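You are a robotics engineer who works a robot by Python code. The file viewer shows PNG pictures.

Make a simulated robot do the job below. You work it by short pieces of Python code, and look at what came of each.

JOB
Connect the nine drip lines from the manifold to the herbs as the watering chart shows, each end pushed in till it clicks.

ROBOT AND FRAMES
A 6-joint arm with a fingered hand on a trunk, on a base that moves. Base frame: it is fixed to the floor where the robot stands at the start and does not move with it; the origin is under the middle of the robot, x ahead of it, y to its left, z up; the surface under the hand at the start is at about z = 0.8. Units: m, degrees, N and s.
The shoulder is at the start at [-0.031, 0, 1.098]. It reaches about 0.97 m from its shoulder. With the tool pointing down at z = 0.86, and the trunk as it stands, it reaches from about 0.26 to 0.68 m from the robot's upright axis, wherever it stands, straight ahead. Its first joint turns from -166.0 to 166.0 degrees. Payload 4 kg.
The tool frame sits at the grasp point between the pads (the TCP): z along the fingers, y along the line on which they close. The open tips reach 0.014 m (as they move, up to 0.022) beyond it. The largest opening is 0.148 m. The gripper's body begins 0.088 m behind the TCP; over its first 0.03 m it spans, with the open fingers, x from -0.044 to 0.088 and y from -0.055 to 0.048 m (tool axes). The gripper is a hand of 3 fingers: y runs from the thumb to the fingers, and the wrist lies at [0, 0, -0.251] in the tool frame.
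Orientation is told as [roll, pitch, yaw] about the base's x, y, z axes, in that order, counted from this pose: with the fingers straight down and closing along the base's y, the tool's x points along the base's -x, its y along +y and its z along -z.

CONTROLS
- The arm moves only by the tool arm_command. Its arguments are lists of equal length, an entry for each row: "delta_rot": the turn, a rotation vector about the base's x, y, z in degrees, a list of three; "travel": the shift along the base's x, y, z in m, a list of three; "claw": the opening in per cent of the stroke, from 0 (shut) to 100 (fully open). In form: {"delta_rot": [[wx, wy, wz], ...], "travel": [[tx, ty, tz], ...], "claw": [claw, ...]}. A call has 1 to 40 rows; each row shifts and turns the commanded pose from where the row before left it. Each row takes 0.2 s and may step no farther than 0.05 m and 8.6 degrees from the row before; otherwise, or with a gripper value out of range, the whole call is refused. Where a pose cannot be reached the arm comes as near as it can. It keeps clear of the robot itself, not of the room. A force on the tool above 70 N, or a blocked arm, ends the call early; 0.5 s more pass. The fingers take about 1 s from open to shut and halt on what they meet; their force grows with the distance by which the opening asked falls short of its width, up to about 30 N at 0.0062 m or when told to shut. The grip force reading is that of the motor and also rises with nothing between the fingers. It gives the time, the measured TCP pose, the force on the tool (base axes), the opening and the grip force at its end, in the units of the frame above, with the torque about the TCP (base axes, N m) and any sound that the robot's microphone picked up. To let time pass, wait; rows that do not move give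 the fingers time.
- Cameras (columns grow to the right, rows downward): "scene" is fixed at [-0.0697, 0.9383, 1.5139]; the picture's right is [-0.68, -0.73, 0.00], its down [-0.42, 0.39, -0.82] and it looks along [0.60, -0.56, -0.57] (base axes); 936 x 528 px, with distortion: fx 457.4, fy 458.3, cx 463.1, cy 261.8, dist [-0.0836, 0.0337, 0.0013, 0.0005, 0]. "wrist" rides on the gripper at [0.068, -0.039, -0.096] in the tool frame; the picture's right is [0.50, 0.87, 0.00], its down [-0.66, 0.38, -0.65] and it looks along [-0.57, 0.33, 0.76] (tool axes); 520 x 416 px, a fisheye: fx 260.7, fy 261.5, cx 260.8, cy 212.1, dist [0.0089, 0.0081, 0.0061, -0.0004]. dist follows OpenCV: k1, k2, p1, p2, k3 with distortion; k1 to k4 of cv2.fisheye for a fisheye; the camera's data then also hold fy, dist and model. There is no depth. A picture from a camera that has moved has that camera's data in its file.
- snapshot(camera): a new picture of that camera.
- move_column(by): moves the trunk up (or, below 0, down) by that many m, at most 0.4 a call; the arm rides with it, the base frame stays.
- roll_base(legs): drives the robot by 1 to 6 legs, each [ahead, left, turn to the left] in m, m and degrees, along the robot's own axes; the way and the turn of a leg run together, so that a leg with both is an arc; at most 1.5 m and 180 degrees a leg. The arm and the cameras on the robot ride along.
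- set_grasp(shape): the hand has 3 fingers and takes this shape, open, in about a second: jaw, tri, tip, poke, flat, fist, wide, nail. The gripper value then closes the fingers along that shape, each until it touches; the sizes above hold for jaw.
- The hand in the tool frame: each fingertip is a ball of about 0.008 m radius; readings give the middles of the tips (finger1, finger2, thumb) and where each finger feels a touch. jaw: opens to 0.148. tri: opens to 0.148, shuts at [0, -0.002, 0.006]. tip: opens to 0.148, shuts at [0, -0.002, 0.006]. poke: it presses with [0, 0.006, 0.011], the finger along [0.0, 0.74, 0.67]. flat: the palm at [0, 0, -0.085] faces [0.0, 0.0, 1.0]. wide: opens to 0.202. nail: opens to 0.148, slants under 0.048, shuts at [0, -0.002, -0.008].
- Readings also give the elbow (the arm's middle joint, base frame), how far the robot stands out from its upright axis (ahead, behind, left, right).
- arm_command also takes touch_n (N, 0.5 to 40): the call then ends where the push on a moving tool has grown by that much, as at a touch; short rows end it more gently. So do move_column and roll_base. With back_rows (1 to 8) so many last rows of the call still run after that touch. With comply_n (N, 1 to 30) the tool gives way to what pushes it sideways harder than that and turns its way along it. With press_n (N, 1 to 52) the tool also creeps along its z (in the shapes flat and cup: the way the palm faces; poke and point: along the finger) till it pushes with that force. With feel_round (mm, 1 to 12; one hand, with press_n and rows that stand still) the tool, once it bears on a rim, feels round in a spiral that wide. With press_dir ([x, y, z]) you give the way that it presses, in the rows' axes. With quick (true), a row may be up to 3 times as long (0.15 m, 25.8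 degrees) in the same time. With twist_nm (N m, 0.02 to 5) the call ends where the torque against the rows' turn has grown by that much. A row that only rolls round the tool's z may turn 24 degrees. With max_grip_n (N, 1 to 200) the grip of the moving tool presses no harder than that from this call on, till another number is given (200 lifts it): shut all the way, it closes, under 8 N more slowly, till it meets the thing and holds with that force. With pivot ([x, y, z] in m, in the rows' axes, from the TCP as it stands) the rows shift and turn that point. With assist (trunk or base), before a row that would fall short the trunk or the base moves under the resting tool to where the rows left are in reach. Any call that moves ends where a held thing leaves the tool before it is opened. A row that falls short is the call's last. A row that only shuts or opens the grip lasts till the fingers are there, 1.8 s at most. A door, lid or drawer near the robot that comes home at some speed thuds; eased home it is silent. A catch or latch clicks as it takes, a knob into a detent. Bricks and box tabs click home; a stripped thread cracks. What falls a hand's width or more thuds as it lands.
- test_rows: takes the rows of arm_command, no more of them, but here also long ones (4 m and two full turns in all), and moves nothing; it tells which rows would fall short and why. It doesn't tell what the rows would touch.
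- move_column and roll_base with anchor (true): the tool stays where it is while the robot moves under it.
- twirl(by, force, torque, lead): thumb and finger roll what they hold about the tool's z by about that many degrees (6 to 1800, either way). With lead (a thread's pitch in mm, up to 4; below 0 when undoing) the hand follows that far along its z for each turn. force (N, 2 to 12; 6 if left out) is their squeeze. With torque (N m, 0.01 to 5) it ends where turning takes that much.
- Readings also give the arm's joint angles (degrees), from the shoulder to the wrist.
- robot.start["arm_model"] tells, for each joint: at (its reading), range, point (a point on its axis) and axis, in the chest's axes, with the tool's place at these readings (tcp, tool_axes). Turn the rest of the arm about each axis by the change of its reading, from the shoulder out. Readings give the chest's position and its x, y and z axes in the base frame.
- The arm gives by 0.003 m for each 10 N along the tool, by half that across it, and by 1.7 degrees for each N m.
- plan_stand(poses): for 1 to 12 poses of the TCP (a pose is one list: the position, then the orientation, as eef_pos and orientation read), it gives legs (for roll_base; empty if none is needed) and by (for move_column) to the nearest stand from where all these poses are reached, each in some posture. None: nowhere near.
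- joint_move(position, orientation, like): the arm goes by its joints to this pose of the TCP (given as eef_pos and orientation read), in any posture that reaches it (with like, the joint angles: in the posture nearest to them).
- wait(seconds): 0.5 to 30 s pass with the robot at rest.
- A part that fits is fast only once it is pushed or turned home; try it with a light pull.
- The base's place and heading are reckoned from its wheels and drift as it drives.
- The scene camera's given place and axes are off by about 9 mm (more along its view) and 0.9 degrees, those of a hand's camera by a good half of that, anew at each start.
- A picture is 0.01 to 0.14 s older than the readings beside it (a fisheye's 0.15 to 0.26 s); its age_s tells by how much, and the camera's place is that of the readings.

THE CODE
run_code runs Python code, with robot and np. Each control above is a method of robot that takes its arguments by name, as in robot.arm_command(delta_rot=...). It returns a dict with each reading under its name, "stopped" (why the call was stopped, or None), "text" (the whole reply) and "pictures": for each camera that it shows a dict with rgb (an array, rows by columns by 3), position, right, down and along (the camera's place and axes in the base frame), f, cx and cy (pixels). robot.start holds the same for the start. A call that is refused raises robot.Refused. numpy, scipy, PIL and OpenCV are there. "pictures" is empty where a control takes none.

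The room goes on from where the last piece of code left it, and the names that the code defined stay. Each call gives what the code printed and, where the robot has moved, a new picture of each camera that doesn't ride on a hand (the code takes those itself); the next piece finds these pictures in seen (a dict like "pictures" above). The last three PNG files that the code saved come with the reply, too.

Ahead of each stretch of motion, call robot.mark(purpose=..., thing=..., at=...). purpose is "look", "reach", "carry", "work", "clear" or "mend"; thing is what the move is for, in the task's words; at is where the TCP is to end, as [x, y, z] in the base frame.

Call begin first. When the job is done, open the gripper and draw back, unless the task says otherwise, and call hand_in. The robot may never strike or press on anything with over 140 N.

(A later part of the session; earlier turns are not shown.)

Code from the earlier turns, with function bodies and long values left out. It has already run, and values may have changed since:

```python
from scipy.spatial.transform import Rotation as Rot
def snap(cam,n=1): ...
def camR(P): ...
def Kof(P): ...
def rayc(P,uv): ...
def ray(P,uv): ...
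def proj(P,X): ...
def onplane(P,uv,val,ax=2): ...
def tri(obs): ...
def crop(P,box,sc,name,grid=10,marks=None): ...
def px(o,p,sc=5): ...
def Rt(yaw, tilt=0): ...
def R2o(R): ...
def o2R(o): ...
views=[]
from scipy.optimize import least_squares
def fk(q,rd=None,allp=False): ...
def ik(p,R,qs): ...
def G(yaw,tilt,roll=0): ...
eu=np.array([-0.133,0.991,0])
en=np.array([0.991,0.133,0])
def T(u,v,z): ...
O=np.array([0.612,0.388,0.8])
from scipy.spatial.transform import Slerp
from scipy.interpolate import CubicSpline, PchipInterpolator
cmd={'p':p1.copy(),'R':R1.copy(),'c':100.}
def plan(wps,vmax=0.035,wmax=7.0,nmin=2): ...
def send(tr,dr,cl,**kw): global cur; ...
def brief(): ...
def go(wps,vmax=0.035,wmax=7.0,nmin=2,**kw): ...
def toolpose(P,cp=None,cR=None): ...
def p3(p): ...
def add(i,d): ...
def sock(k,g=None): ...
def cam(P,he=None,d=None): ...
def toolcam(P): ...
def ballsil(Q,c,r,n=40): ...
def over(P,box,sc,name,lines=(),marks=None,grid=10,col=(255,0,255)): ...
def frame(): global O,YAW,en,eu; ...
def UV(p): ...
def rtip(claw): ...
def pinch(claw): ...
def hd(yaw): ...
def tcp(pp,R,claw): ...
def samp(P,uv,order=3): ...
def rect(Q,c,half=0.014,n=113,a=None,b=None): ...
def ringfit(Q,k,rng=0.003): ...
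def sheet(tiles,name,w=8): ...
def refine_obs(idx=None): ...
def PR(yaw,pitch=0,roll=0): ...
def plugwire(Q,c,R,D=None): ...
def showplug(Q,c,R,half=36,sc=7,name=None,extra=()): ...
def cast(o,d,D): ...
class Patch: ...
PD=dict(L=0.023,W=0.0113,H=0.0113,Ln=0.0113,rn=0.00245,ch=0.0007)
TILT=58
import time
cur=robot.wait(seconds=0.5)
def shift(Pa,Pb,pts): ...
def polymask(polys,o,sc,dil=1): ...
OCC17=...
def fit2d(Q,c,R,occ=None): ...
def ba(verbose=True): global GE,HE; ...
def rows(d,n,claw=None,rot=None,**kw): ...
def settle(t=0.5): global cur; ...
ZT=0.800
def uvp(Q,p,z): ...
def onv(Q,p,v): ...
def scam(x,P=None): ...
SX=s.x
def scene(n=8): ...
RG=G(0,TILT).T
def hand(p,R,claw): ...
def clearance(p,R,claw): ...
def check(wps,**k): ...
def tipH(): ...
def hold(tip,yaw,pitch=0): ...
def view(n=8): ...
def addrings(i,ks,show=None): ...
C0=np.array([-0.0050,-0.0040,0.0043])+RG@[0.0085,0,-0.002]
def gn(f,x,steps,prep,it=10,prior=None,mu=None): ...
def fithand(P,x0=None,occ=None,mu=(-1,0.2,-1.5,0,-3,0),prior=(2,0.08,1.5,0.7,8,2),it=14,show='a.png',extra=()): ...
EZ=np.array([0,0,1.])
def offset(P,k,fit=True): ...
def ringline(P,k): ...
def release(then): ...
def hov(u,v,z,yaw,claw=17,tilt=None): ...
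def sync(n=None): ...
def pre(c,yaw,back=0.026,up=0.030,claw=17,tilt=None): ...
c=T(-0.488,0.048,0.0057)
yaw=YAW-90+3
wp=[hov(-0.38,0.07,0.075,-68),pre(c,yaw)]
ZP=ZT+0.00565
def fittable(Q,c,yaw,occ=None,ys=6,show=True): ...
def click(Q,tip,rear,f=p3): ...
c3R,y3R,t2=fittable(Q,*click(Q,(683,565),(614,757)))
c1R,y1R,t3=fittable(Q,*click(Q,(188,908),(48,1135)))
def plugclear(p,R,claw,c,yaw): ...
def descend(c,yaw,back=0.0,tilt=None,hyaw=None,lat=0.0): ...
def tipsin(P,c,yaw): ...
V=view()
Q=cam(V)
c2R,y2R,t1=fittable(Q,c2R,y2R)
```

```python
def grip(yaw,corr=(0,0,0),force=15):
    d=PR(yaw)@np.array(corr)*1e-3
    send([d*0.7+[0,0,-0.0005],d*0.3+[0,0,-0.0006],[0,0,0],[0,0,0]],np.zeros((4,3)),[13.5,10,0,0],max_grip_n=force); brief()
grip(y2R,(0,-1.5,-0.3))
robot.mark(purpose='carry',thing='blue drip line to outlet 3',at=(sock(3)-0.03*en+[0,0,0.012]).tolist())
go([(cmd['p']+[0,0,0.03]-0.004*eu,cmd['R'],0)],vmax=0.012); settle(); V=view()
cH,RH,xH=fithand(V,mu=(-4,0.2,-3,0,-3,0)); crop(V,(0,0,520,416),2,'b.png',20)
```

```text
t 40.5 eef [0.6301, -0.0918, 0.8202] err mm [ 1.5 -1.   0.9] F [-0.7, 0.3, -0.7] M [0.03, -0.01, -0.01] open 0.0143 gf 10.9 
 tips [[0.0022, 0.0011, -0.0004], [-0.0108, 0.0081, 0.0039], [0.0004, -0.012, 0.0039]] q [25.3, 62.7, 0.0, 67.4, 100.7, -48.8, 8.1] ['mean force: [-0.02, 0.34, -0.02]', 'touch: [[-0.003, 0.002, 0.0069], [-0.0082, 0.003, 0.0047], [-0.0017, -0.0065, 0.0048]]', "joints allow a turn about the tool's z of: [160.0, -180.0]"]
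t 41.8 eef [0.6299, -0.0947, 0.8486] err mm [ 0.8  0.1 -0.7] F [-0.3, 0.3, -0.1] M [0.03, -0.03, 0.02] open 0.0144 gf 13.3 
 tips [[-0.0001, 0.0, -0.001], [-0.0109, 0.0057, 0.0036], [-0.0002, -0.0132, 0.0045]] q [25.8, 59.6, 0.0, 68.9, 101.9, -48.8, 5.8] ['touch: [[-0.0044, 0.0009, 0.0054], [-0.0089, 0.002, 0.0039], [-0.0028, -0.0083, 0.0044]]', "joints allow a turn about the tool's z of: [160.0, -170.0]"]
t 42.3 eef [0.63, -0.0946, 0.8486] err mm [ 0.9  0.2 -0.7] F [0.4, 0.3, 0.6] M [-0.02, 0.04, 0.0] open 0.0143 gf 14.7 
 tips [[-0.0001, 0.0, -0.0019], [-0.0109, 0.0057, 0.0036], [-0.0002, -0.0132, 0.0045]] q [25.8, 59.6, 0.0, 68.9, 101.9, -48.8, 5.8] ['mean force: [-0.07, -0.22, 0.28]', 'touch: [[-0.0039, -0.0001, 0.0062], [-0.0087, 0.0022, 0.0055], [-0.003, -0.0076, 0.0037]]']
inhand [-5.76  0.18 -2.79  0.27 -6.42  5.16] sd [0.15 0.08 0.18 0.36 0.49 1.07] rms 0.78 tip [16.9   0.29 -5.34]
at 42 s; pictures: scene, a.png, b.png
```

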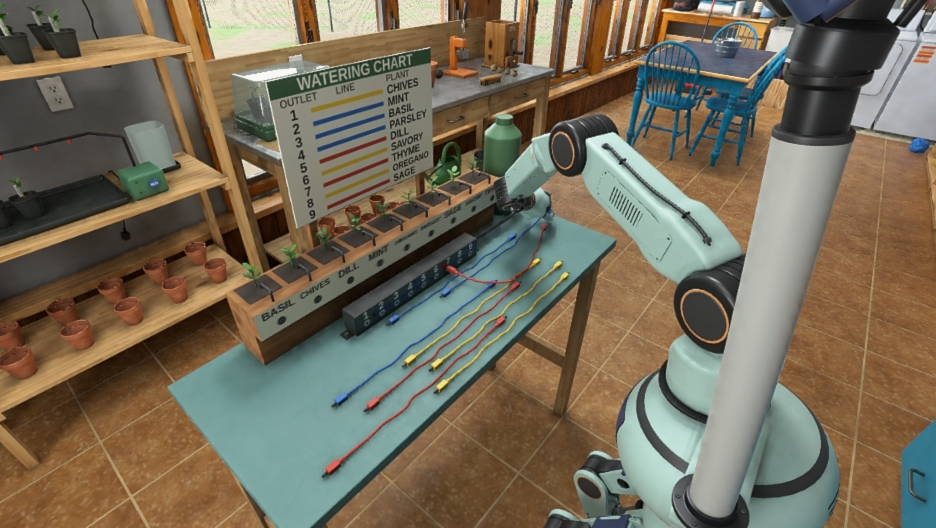

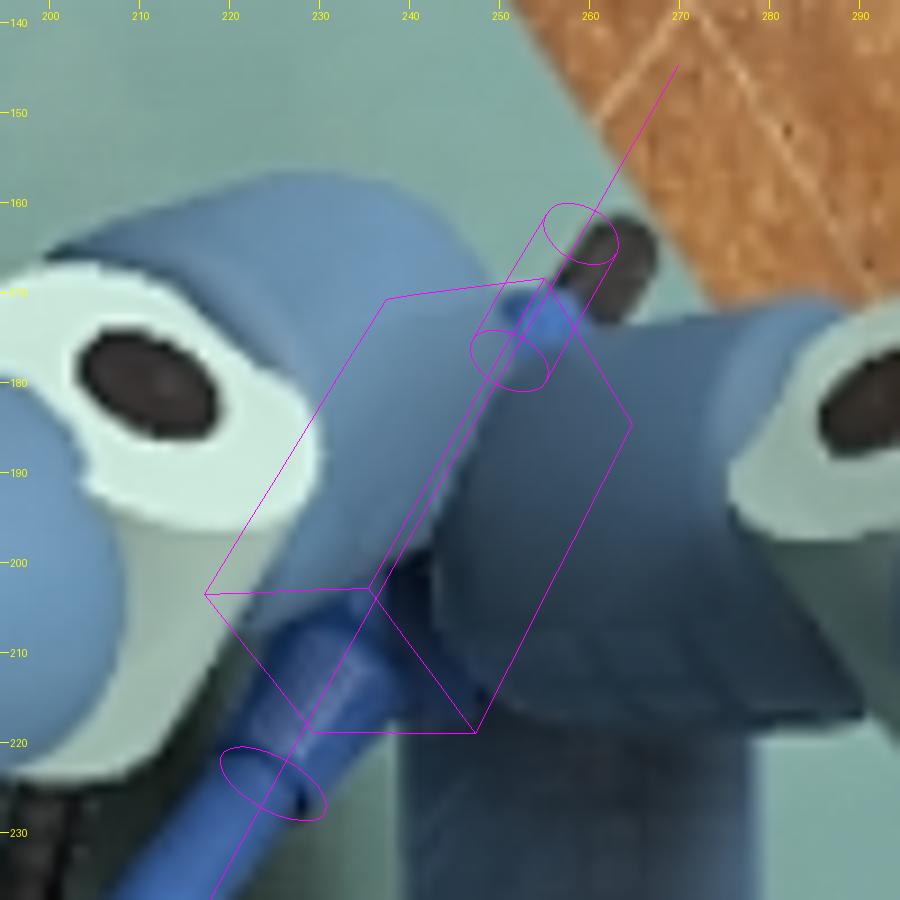

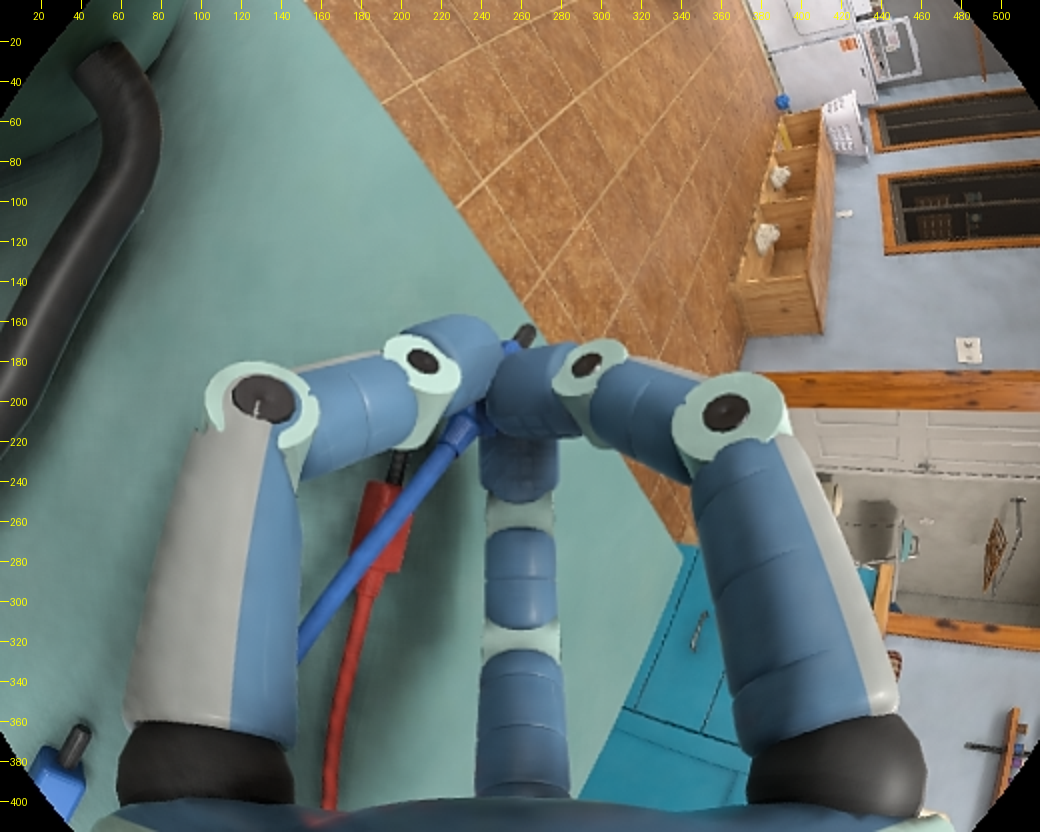

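```python
def handinit(P,tip,sl):
    Q=toolcam(P)
    def f(x):
        c=C0+RG@x[:3]*1e-3; a=(RG@PR(*x[3:5]))[:,0]
        return np.r_[(proj(Q,[c+a*0.0225,c-a*0.0195])-[tip,sl]).ravel()/0.5,(x[1]-0.2)/0.2,x[3]/1.5]
    return np.r_[least_squares(f,np.zeros(5)).x,0]
def fith(P,tip,sl,**k):
    global cH,RH,xH
    x0=handinit(P,tip,sl); print('init',x0.round(1)); mu=x0.copy(); mu[1]=0.2; mu[3]=0
    cH,RH,xH=fithand(P,x0,mu=mu,**k)
fith(V,(263.5,164.8),(224.5,224.5))
print((np.array(cur['touch'])-cH)@RH*1e3)
def holdh(u,v,z,yaw,pitch=0):
    R=PR(yaw,pitch)@RG.T; return (T(u,v,z)-R@C0,R,0)
up=[holdh(-0.485,0.055,0.14,-78,8),holdh(-0.45,0.045,0.30,-70,22),holdh(-0.39,0.035,0.43,-60,35),holdh(-0.33,0.03,0.53,-50,42)]
over_=[holdh(-0.1,0.02,0.54,-20,42),holdh(0.2,0.02,0.54,-5,42),holdh(0.40,0.03,0.53,-5,42)]
down=[holdh(0.40,0.035,0.45,-8,40),holdh(0.34,0.045,0.35,-15,30),holdh(0.24,0.05,0.22,-20,15),holdh(0.14,0.05,0.10,-10,4),hold(sock(3)-0.012*en,YAW)]
check(up+over_+down)
q=np.array(cur['joint angles'])
for w in up+over_+down: q,e=ik(w[0],w[1],q); print(q.round(0),round(e,3))
```

```text
init [-6.1  0.2 -1.  -1.6 -3.2  0. ]
inhand [-6.61  0.18 -0.68 -1.46 -2.64  0.93] sd [0.13 0.08 0.16 0.26 0.37 0.95] rms 0.63 tip [16.16 -0.4  -1.73]
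[[ 1.1415 -2.9034  4.2381]
 [-0.8301 -7.386   2.0382]
 [-2.6696  3.9221  2.7556]]
rows 57 ok True min [-56.  -5.   0.  69.  14. -83.  -3.] max [ 26.  60.   0. 126. 102. -49.  57.] step 15.0 {'manifold': 17, 'planter': 26, 'bottle': 22, 'hose': 26, 'table': 19}
[ 25.  47.   0.  83.  88. -51.  13.] 0.0
[ 22.  32.   0.  94.  74. -57.  17.] 0.0
[ 18.  19.   0. 103.  61. -61.  20.] 0.0
[ 16.   8.   0. 107.  52. -58.  20.] 0.0
[ -3.  -5.   0. 122.  38. -55.  29.] 0.0
[-39.   6.   0. 110.  54. -68.  12.] 0.0
[-56.  28.   0.  81.  65. -77.  -3.] 0.0
[-56.  34.   0.  83.  67. -82.   3.] 0.0
[-54.  34.   0.  92.  77. -83.  11.] 0.0
[-46.  34.   0. 105.  83. -72.  23.] 0.0
[-30.  35.   0. 123.  56. -56.  43.] 0.0
[-13.  43.   0. 125.  14. -59.  57.] 0.0
at 42 s; pictures: a.png
```

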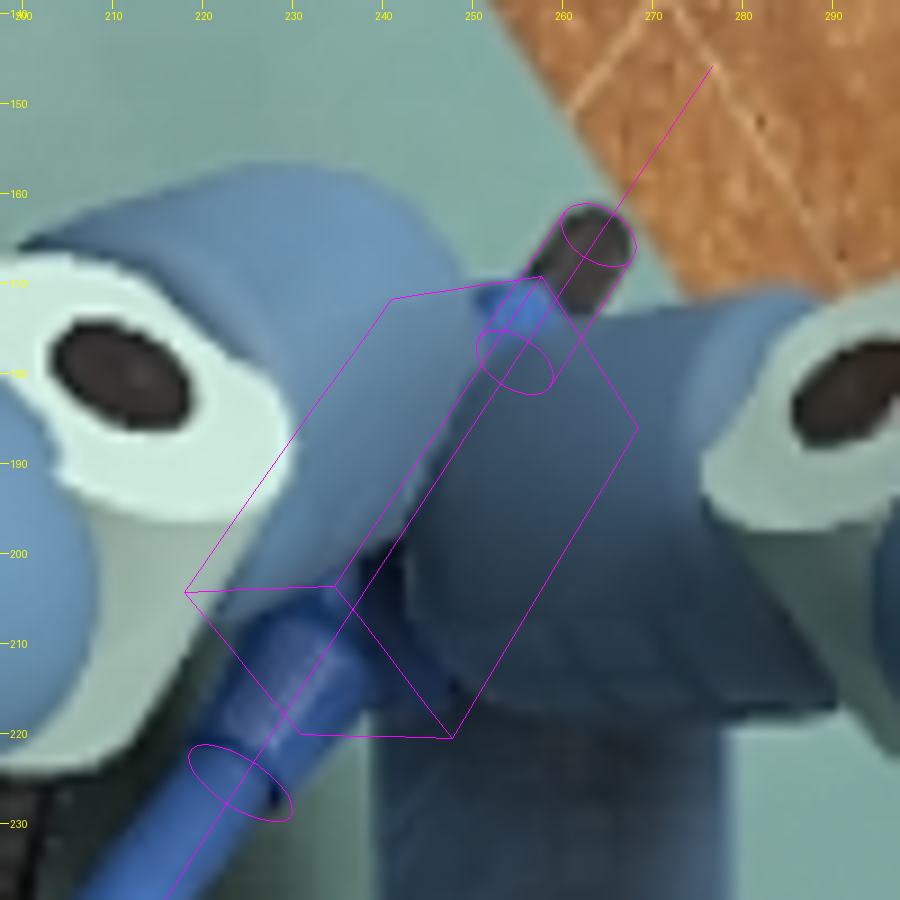

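```python
GR=[]
def lat():
    """sideways place of the held plug from the side fingers' tips and touches"""
    e=RG[:,1]; v=[]
    for t,c in GR:
        v.append(((np.array(t[1])+np.array(t[2]))/2-C0)@e)
        try: v.append(((np.array(c[1],float)+np.array(c[2],float))/2-C0)@e)
        except Exception: pass
    return float(np.mean(v[-12:]))*1e3
_brief=brief
def brief():
    _brief()
    if cur['gripper_force']>12 and cur.get('touch') is not None and np.linalg.norm(cur['ft_force'])<2.5: GR.append((cur['fingertips'],cur['touch']))
GR.append((cur['fingertips'],cur['touch']))
if check(up,vmax=0.03):
    go(up,vmax=0.03); settle(1.0); S=scene(); crop(S,(380,20,660,330),4,'a.png',20); V=view(); crop(V,(0,0,520,416),2,'b.png',20)
```

```text
rows 19 ok True min [ 16.   8.   0.  69.  52. -61.   6.] max [ 26.  60.   0. 107. 102. -49.  20.] step 4.0 {'planter': 26, 'bottle': 22, 'hose': 26}
t 46.6 eef [0.6249, 0.0724, 1.3312] err mm [ 2.6  0.6 -0.1] F [0.5, 0.5, 0.2] M [0.01, 0.02, -0.02] open 0.0143 gf 13.9 
 tips [[0.0004, 0.0007, -0.0011], [-0.0109, 0.0057, 0.0036], [0.0, -0.0116, 0.0043]] q [15.5, 8.6, 0.0, 105.9, 52.7, -58.2, 19.4] ['touch: [[-0.0025, -0.003, 0.0056], [-0.0092, 0.0014, 0.0045], [-0.0023, -0.0075, 0.0041]]', "joints allow a turn about the tool's z of: [150.0, -190.0]"]
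t 47.6 eef [0.6248, 0.0721, 1.331] err mm [ 2.5  0.3 -0.3] F [-0.6, 0.5, 0.4] M [0.01, -0.03, 0.01] open 0.0143 gf 15.0 
 tips [[0.0004, 0.0007, -0.0011], [-0.0109, 0.0057, 0.0036], [0.0, -0.0116, 0.0043]] q [15.5, 8.7, 0.0, 105.9, 52.7, -58.3, 19.4] ['mean force: [-0.04, -0.05, -0.16]', 'touch: [[-0.0027, -0.0026, 0.0062], [-0.0091, 0.0023, 0.0039], [-0.0027, -0.0082, 0.0035]]']
at 49 s; pictures: scene, a.png, b.png
```

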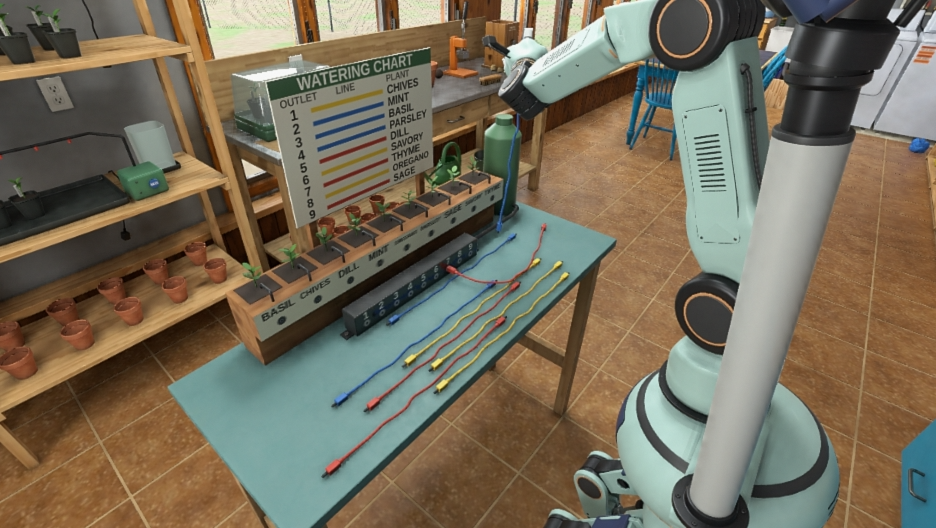

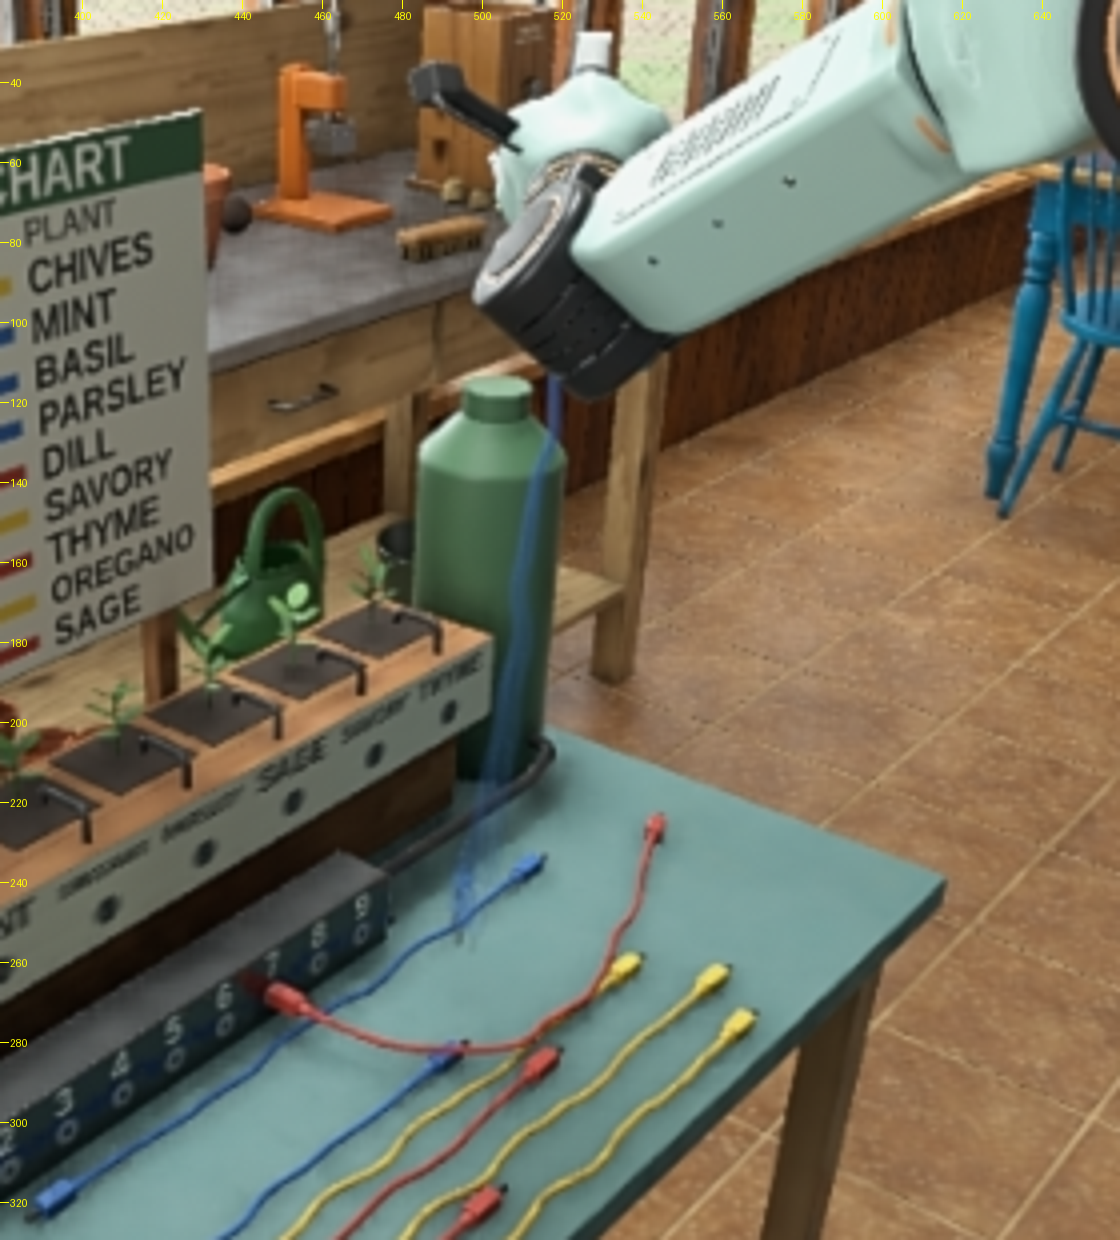

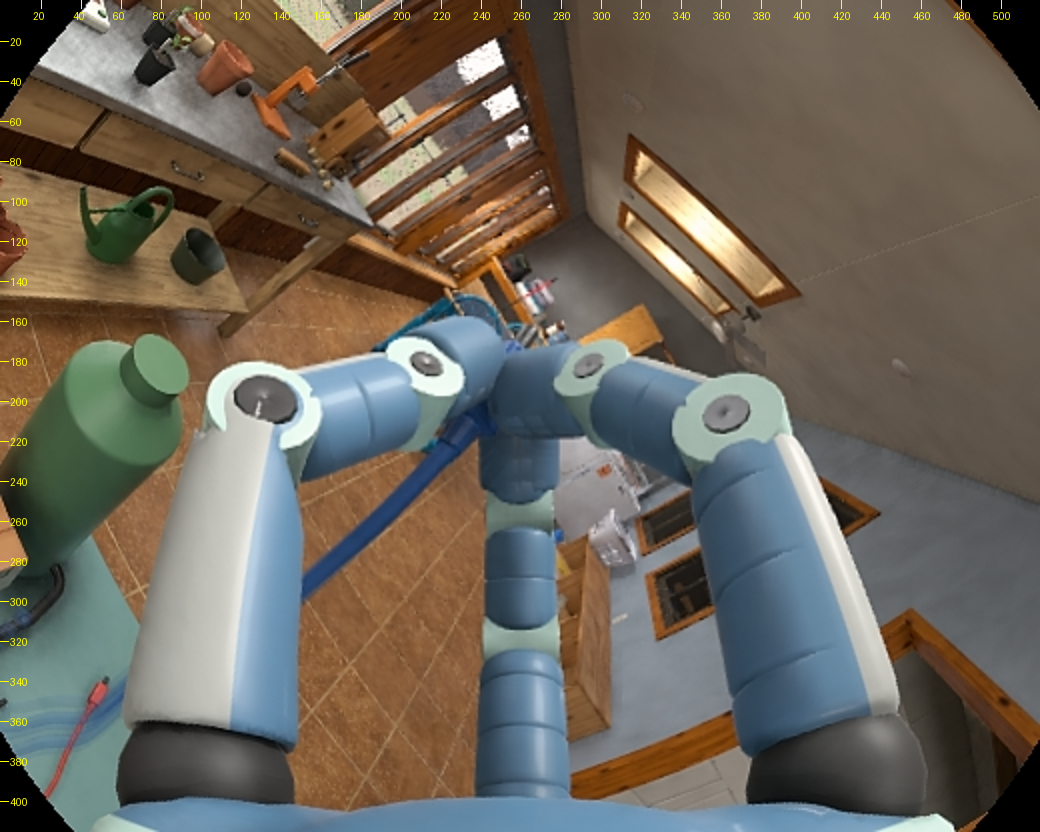

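```python
RAMP=[2.5]
def plan(wps,vmax=0.035,wmax=7.0,nmin=2):
    ps=[cmd['p']]+[np.array(w[0],float) for w in wps]; Rs=[cmd['R']]+[w[1] for w in wps]; cs=[cmd['c']]+[w[2] for w in wps]
    L=[max(np.linalg.norm(ps[i+1]-ps[i])/vmax,np.degrees(Rot.from_matrix(Rs[i+1]@Rs[i].T).magnitude())/wmax,0.3) for i in range(len(wps))]
    s=np.r_[0,np.cumsum(L)]; fp=PchipInterpolator(s,np.array(ps)); fr=Slerp(s,Rot.from_matrix(Rs))
    n=max(nmin,int(np.ceil(s[-1]))+1)
    while True:
        w=np.minimum(np.minimum(np.arange(n)+1,np.arange(n)[::-1]+1)/RAMP[0],1); ss=np.clip(np.r_[0,np.cumsum(w)]/w.sum()*s[-1],0,s[-1])
        PP=fp(ss); RR=fr(ss); tr=np.diff(PP,axis=0); dr=np.degrees((RR[1:]*RR[:-1].inv()).as_rotvec())
        if np.linalg.norm(tr,axis=1).max()<=min(0.0495,vmax*1.25) and np.linalg.norm(dr,axis=1).max()<=min(8.5,wmax*1.2): break
        n+=1
    return tr,dr,np.interp(ss,s,cs)[1:],PP,RR
over_=[holdh(-0.05,0.02,0.54,-25,42),holdh(0.22,0.005,0.535,-10,42),holdh(0.45,-0.01,0.51,-10,42)]
RAMP[0]=6
if check(over_,vmax=0.036):
    go(over_,vmax=0.036)
    ims=[]
    for i in range(6):
        time.sleep(0.15); P=scam(SX,snap('scene',1)); ims.append(crop(P,(120,60,420,480),1,None,0))
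    sheet(ims,'a.png',3)
RAMP[0]=2.5
```

```text
rows 23 ok True min [-56.  -2.   0.  55.  51. -78. -14.] max [ 16.  44.   0. 118.  69. -58.  20.] step 8.0 {}
t 57.0 eef [0.5713, 0.8437, 1.3106] err mm [ 2.7  0.5 -0.7] F [0.2, 0.2, -0.5] M [0.03, -0.01, -0.01] open 0.0143 gf 15.3 
 tips [[0.0002, 0.0013, -0.0018], [-0.0119, 0.0072, 0.0058], [0.0, -0.0116, 0.0043]] q [-55.5, 44.7, 0.0, 53.4, 69.1, -78.1, -14.2] ['touch: [-, [-0.0082, 0.002, 0.0048], [-0.0018, -0.0084, 0.0035]]', "joints allow a turn about the tool's z of: [180.0, -150.0]"]
at 58 s; pictures: scene, a.png
```

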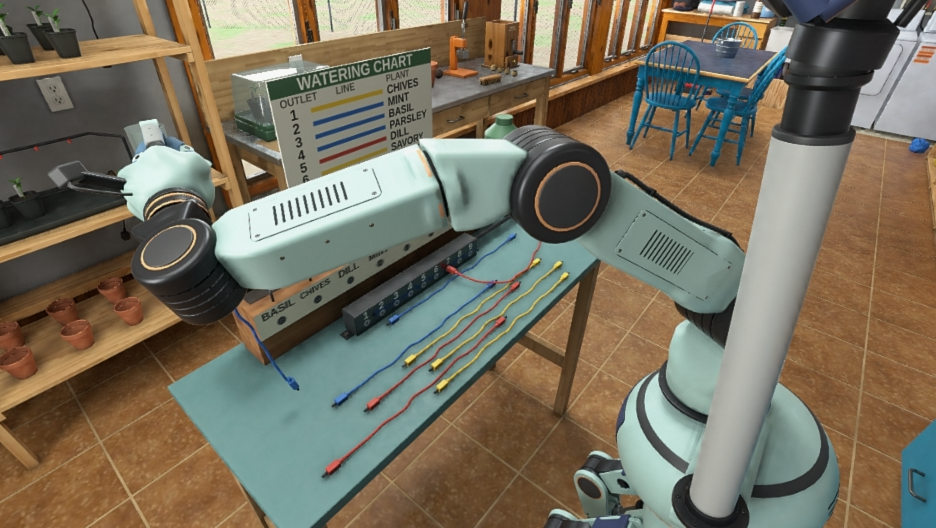

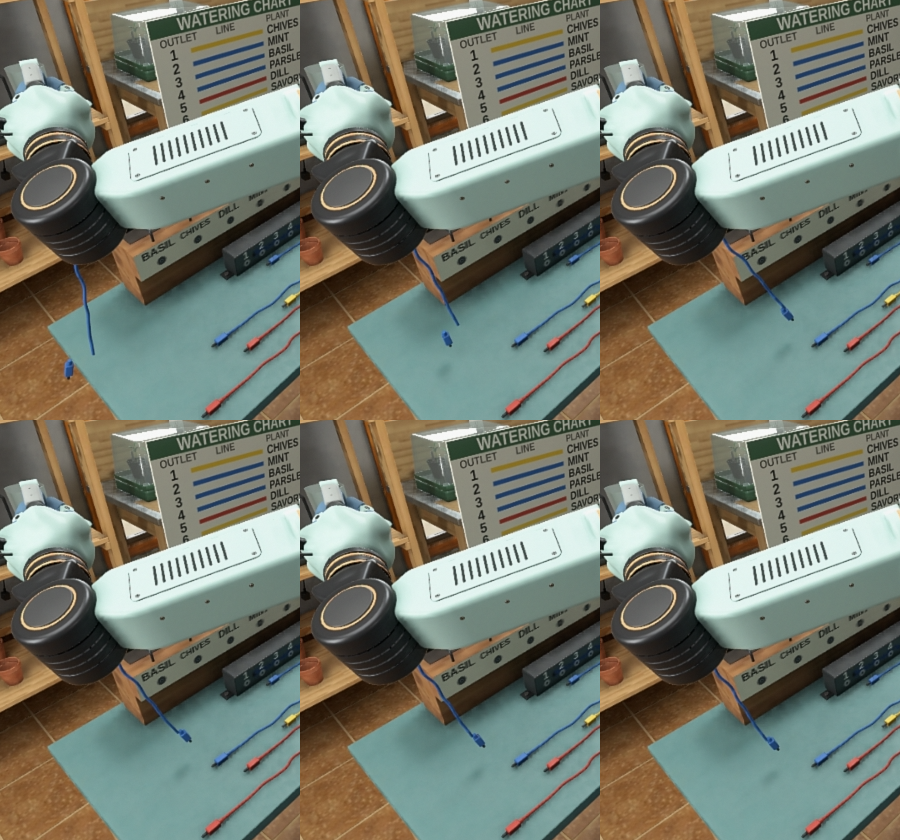

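```python
def blueend(P,box=(150,300,335,480)):
    I=P['rgb'].astype(int); m=(I[...,2]-I[...,0]>55)&(I[...,2]-I[...,1]>25); mm=np.zeros_like(m); mm[box[1]:box[3],box[0]:box[2]]=m[box[1]:box[3],box[0]:box[2]]
    mm[385:,322:]=0; ys,xs=np.nonzero(mm); k=ys>=ys.max()-8; return np.array([xs[k].mean(),ys[k].mean()])
for i in range(10):
    r_=robot.wait(seconds=0.5); P=scam(SX,snap('scene',1)); e=blueend(P); print(r_['time'],e.round(),UV(onplane(P,e,0.85)[0]).round(3),r_.get('touch'))
cur=r_
```

```text
61.9 [257. 405.] [0.464 0.044 0.05 ] [None, [-0.009, 0.0021, 0.0061], [-0.0012, -0.0085, 0.0035]]
62.5 [256. 405.] [0.466 0.044 0.05 ] [[-0.0026, -0.0022, 0.006], [-0.009, 0.0015, 0.0044], [-0.0019, -0.0082, 0.004]]
63.1 [255. 406.] [0.467 0.044 0.05 ] [[-0.0027, -0.0032, 0.005], [-0.0093, 0.0016, 0.0047], [-0.0016, -0.0085, 0.0037]]
63.7 [255. 406.] [0.467 0.043 0.05 ] [[-0.0024, -0.0034, 0.0054], [-0.0086, 0.0016, 0.0056], [-0.0023, -0.0083, 0.0037]]
64.3 [255. 406.] [0.468 0.043 0.05 ] [[-0.003, -0.0015, 0.0062], [-0.0084, 0.003, 0.0049], [-0.0018, -0.0083, 0.0039]]
64.8 [255. 406.] [0.468 0.043 0.05 ] [None, [-0.0081, 0.0025, 0.0047], [-0.0021, -0.0087, 0.0045]]
65.4 [255. 406.] [0.469 0.044 0.05 ] [None, [-0.0078, 0.0019, 0.0046], [-0.0014, -0.0082, 0.0044]]
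65.9 [255. 406.] [0.469 0.044 0.05 ] [None, [-0.0077, 0.002, 0.0049], [-0.0018, -0.0074, 0.0027]]
66.4 [255. 406.] [0.469 0.044 0.05 ] [None, [-0.007, 0.0024, 0.0045], [-0.0016, -0.0089, 0.0036]]
67.0 [255. 406.] [0.469 0.044 0.05 ] [None, [-0.008, 0.0019, 0.0045], [-0.0027, -0.0083, 0.0037]]
at 67 s; pictures: scene
```

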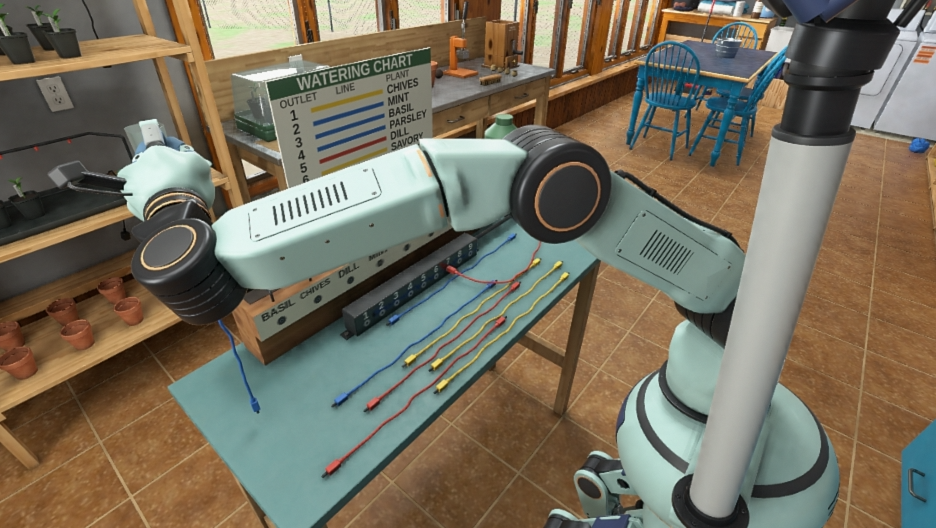

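```python
V=view(4); crop(V,(200,135,300,235),6,'c.png')
down=[holdh(0.445,-0.005,0.455,-10,40),holdh(0.37,0.015,0.385,-15,34),holdh(0.27,0.03,0.27,-22,20),holdh(0.17,0.04,0.14,-18,6),hold(sock(3)-0.02*en+eu*0.015+EZ*0.025,0),hold(sock(3)-0.013*en,YAW)]
if check(down,vmax=0.026,wmax=6):
    go(down,vmax=0.026,wmax=6); settle(); V=view(); crop(V,(0,0,520,416),3,'a.png',20); S=scene(); crop(S,(180,230,480,480),5,'b.png',20)
```

```text
rows 25 ok True min [-56.  33.   0.  55.  14. -83. -14.] max [-13.  45.   0. 126.  84. -56.  57.] step 11.0 {'manifold': 18, 'table': 19}
t 72.4 eef [0.5736, 0.4767, 0.8345] err mm [-1.3 -0.9  2.3] F [0.3, 0.3, 0.9] M [0.0, 0.01, 0.0] open 0.0143 gf 14.8 
 tips [[0.0001, -0.0002, -0.0019], [-0.0109, 0.0072, 0.0041], [0.0, -0.0116, 0.0043]] q [-12.8, 43.1, 0.0, 125.8, 14.3, -58.6, 56.9] ['touch: [-, [-0.0086, 0.0018, 0.0045], [-0.0022, -0.0076, 0.0038]]', "joints allow a turn about the tool's z of: [110.0, -230.0]"]
t 72.9 eef [0.5737, 0.4765, 0.834] err mm [-1.2 -1.1  1.8] F [-0.3, -0.1, -0.6] M [0.01, -0.02, 0.01] open 0.0143 gf 15.1 
 tips [[0.0001, -0.0002, -0.0019], [-0.0109, 0.0072, 0.0041], [0.0, -0.0116, 0.0043]] q [-12.8, 43.2, 0.0, 125.7, 14.3, -58.7, 56.9] ['mean force: [-0.25, 0.37, 0.29]', 'touch: [-, [-0.0075, 0.002, 0.0042], [-0.0018, -0.0082, 0.0038]]']
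at 73 s; pictures: scene, c.png, a.png, b.png
```

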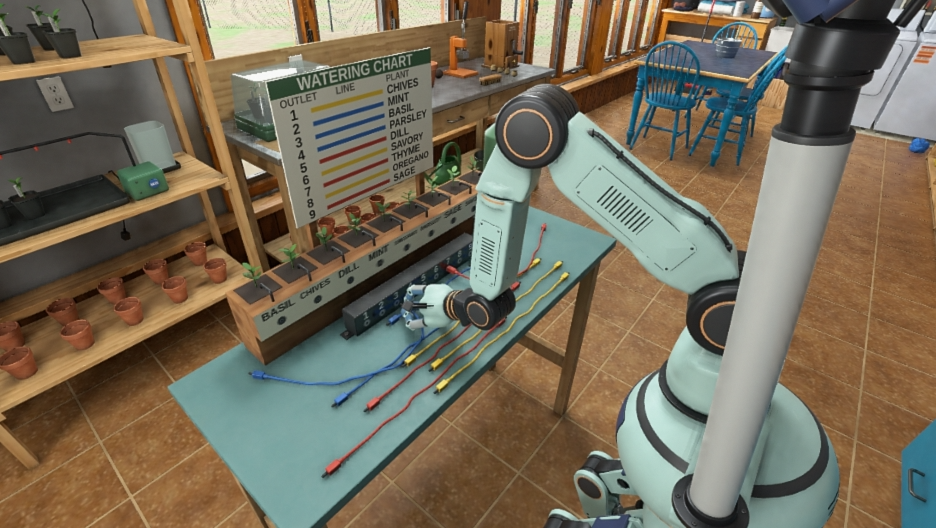

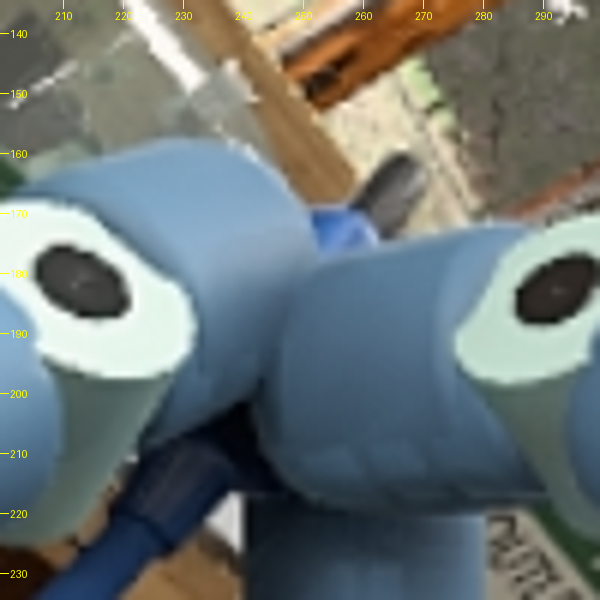

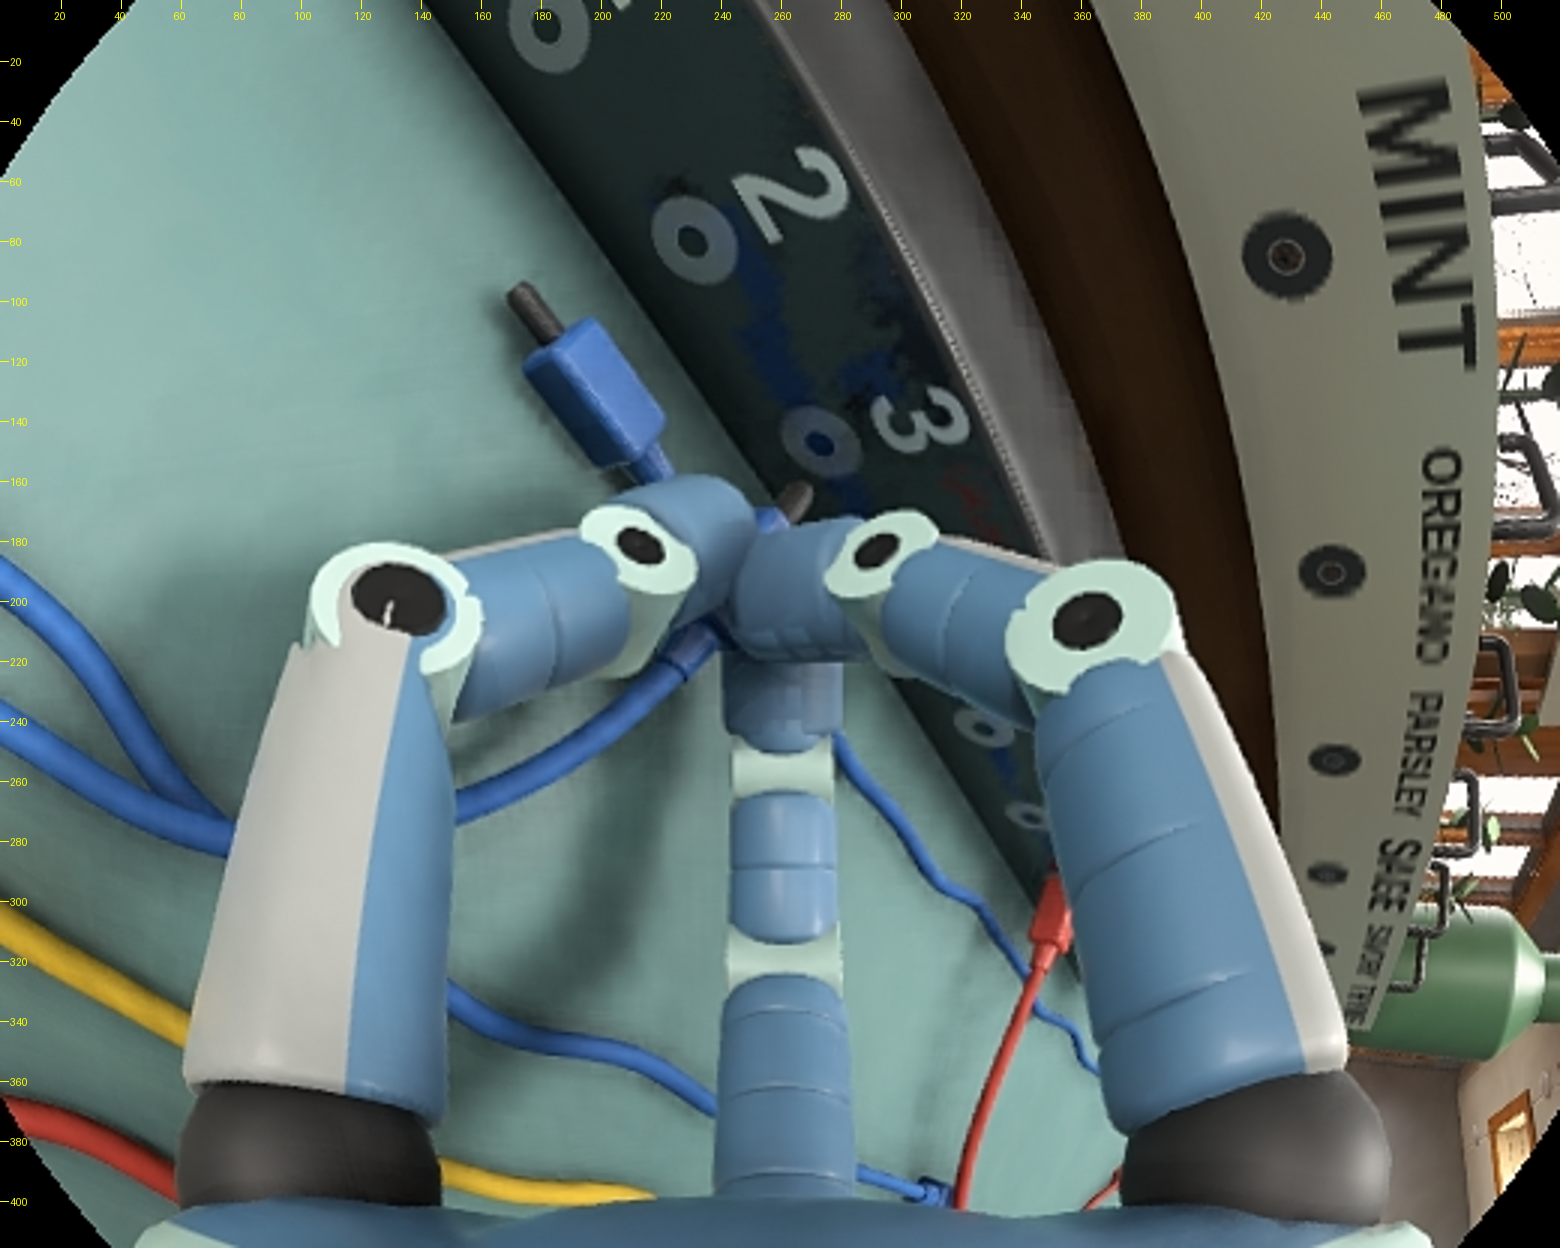

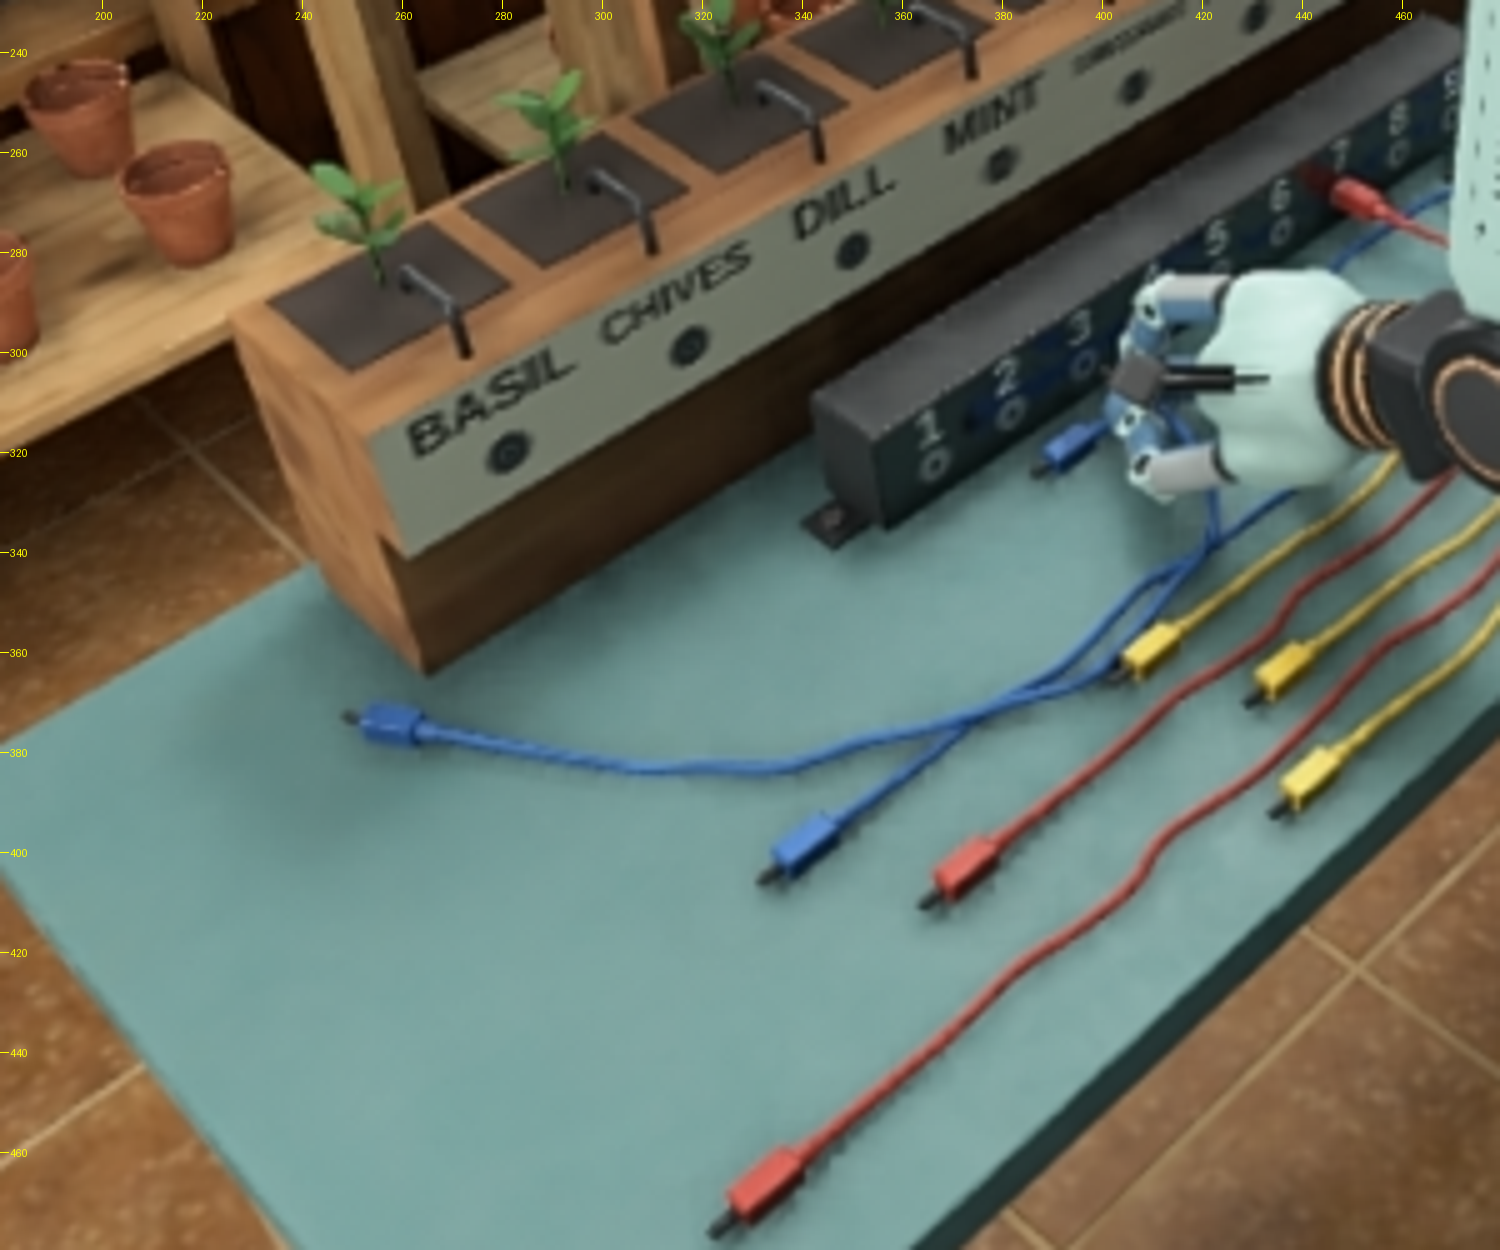

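```python
def handinit(P,tip,sl,l0,ys):
    Q=toolcam(P)
    def f(x):
        c=C0+RG@x[:3]*1e-3; a=(RG@PR(*x[3:5]))[:,0]
        return np.r_[(proj(Q,[c+a*0.0225,c-a*0.0195])-[tip,sl]).ravel()/0.5,((c-C0)@RG[:,1]*1e3+(-0.0085-x[0]*1e-3)*(a@RG[:,1])*1e3-l0)/0.2,x[3]/ys]
    return np.r_[least_squares(f,np.zeros(5)).x,0]
def fith(P,tip,sl,ys=0.7,**k):
    global cH,RH,xH
    l0=lat(); x0=handinit(P,tip,sl,l0,1.5*ys/0.7); print('lat',round(l0,2),'init',x0.round(1)); mu=x0.copy(); mu[3]=0
    cH,RH,xH=fithand(P,x0,mu=mu,prior=(2,0.08,1.5,ys,8,2),**k)
addrings(len(views)-1,[2,3,'MINT','OREGANO','PARSLEY','SAGE']); ba()
fith(V,(266.5,164),(226,221.5),extra=ringline(V,3)); o=offset(V,3); print((np.array(cur['touch'][1:])-cH)@RH*1e3,(V['tips']-cH)@RH*1e3)
```

```text
2 [0.5  0.96]; 3 [0.76 0.98]; MINT [0.74 0.5 ]; OREGANO [1.08 0.56]; PARSLEY [1.33 0.73]; SAGE [1.8  0.78]; 
HE [-3.99  3.15  2.01] [-0.05  0.01  0.59] sd [0.59 0.37 0.41] [0.12 0.06 0.11]
GE [0.6236 0.3936 0.822  0.045  0.6754 0.3993 0.9083 0.0851 6.4851] 
sd [  0.42   0.42   0.59   0.1    0.53   0.54   0.64   0.2  146.79]
5 rms 0.19 [-0.1 -0.3  0. ] [ 0.05 -0.02 -0.01]
7 rms 0.21 [ 0.  -0.4  0.1] [ 0.01 -0.03  0.04]
8 rms 0.34 [ 0.6 -0.2 -0.2] [-0.01  0.02  0.01]
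9 rms 0.3 [-0.1  0.1  0.4] [-0.   -0.03  0.01]
10 rms 0.31 [-0.1  0.9 -0.4] [ 0.04  0.01 -0.03]
11 rms 0.29 [ 0.1 -0.7 -0. ] [-0.02  0.01  0.02]
12 rms 0.05 [-0.1  0.2 -0. ] [0.01 0.01 0.02]
18 rms 0.13 [-0.2 -0.2 -0.4] [ 0.05  0.02 -0.01]
lat -1.24 init [-3.6 -1.5 -2.3 -2.3 -1.   0. ]
inhand [-3.69 -1.45 -3.44 -1.37  4.38  3.25] sd [0.13 0.08 0.16 0.35 0.51 1.21] rms 0.72 tip [19.04 -1.99 -1.7 ]
socket 3 - tip (in,left,up) mm [11.5   2.1  -0.88] ring res [ 0.   -0.01 -0.01] plug yaw -0.0 pitch 7.0
[[-3.847  -4.7218  6.7951]
 [-4.5439  6.9366  6.2601]] [[ -5.6414   1.3745  14.5038]
 [ -3.9842 -10.9328   6.9181]
 [ -4.3166  10.7592   5.6391]]
at 73 s; pictures: a.png
```

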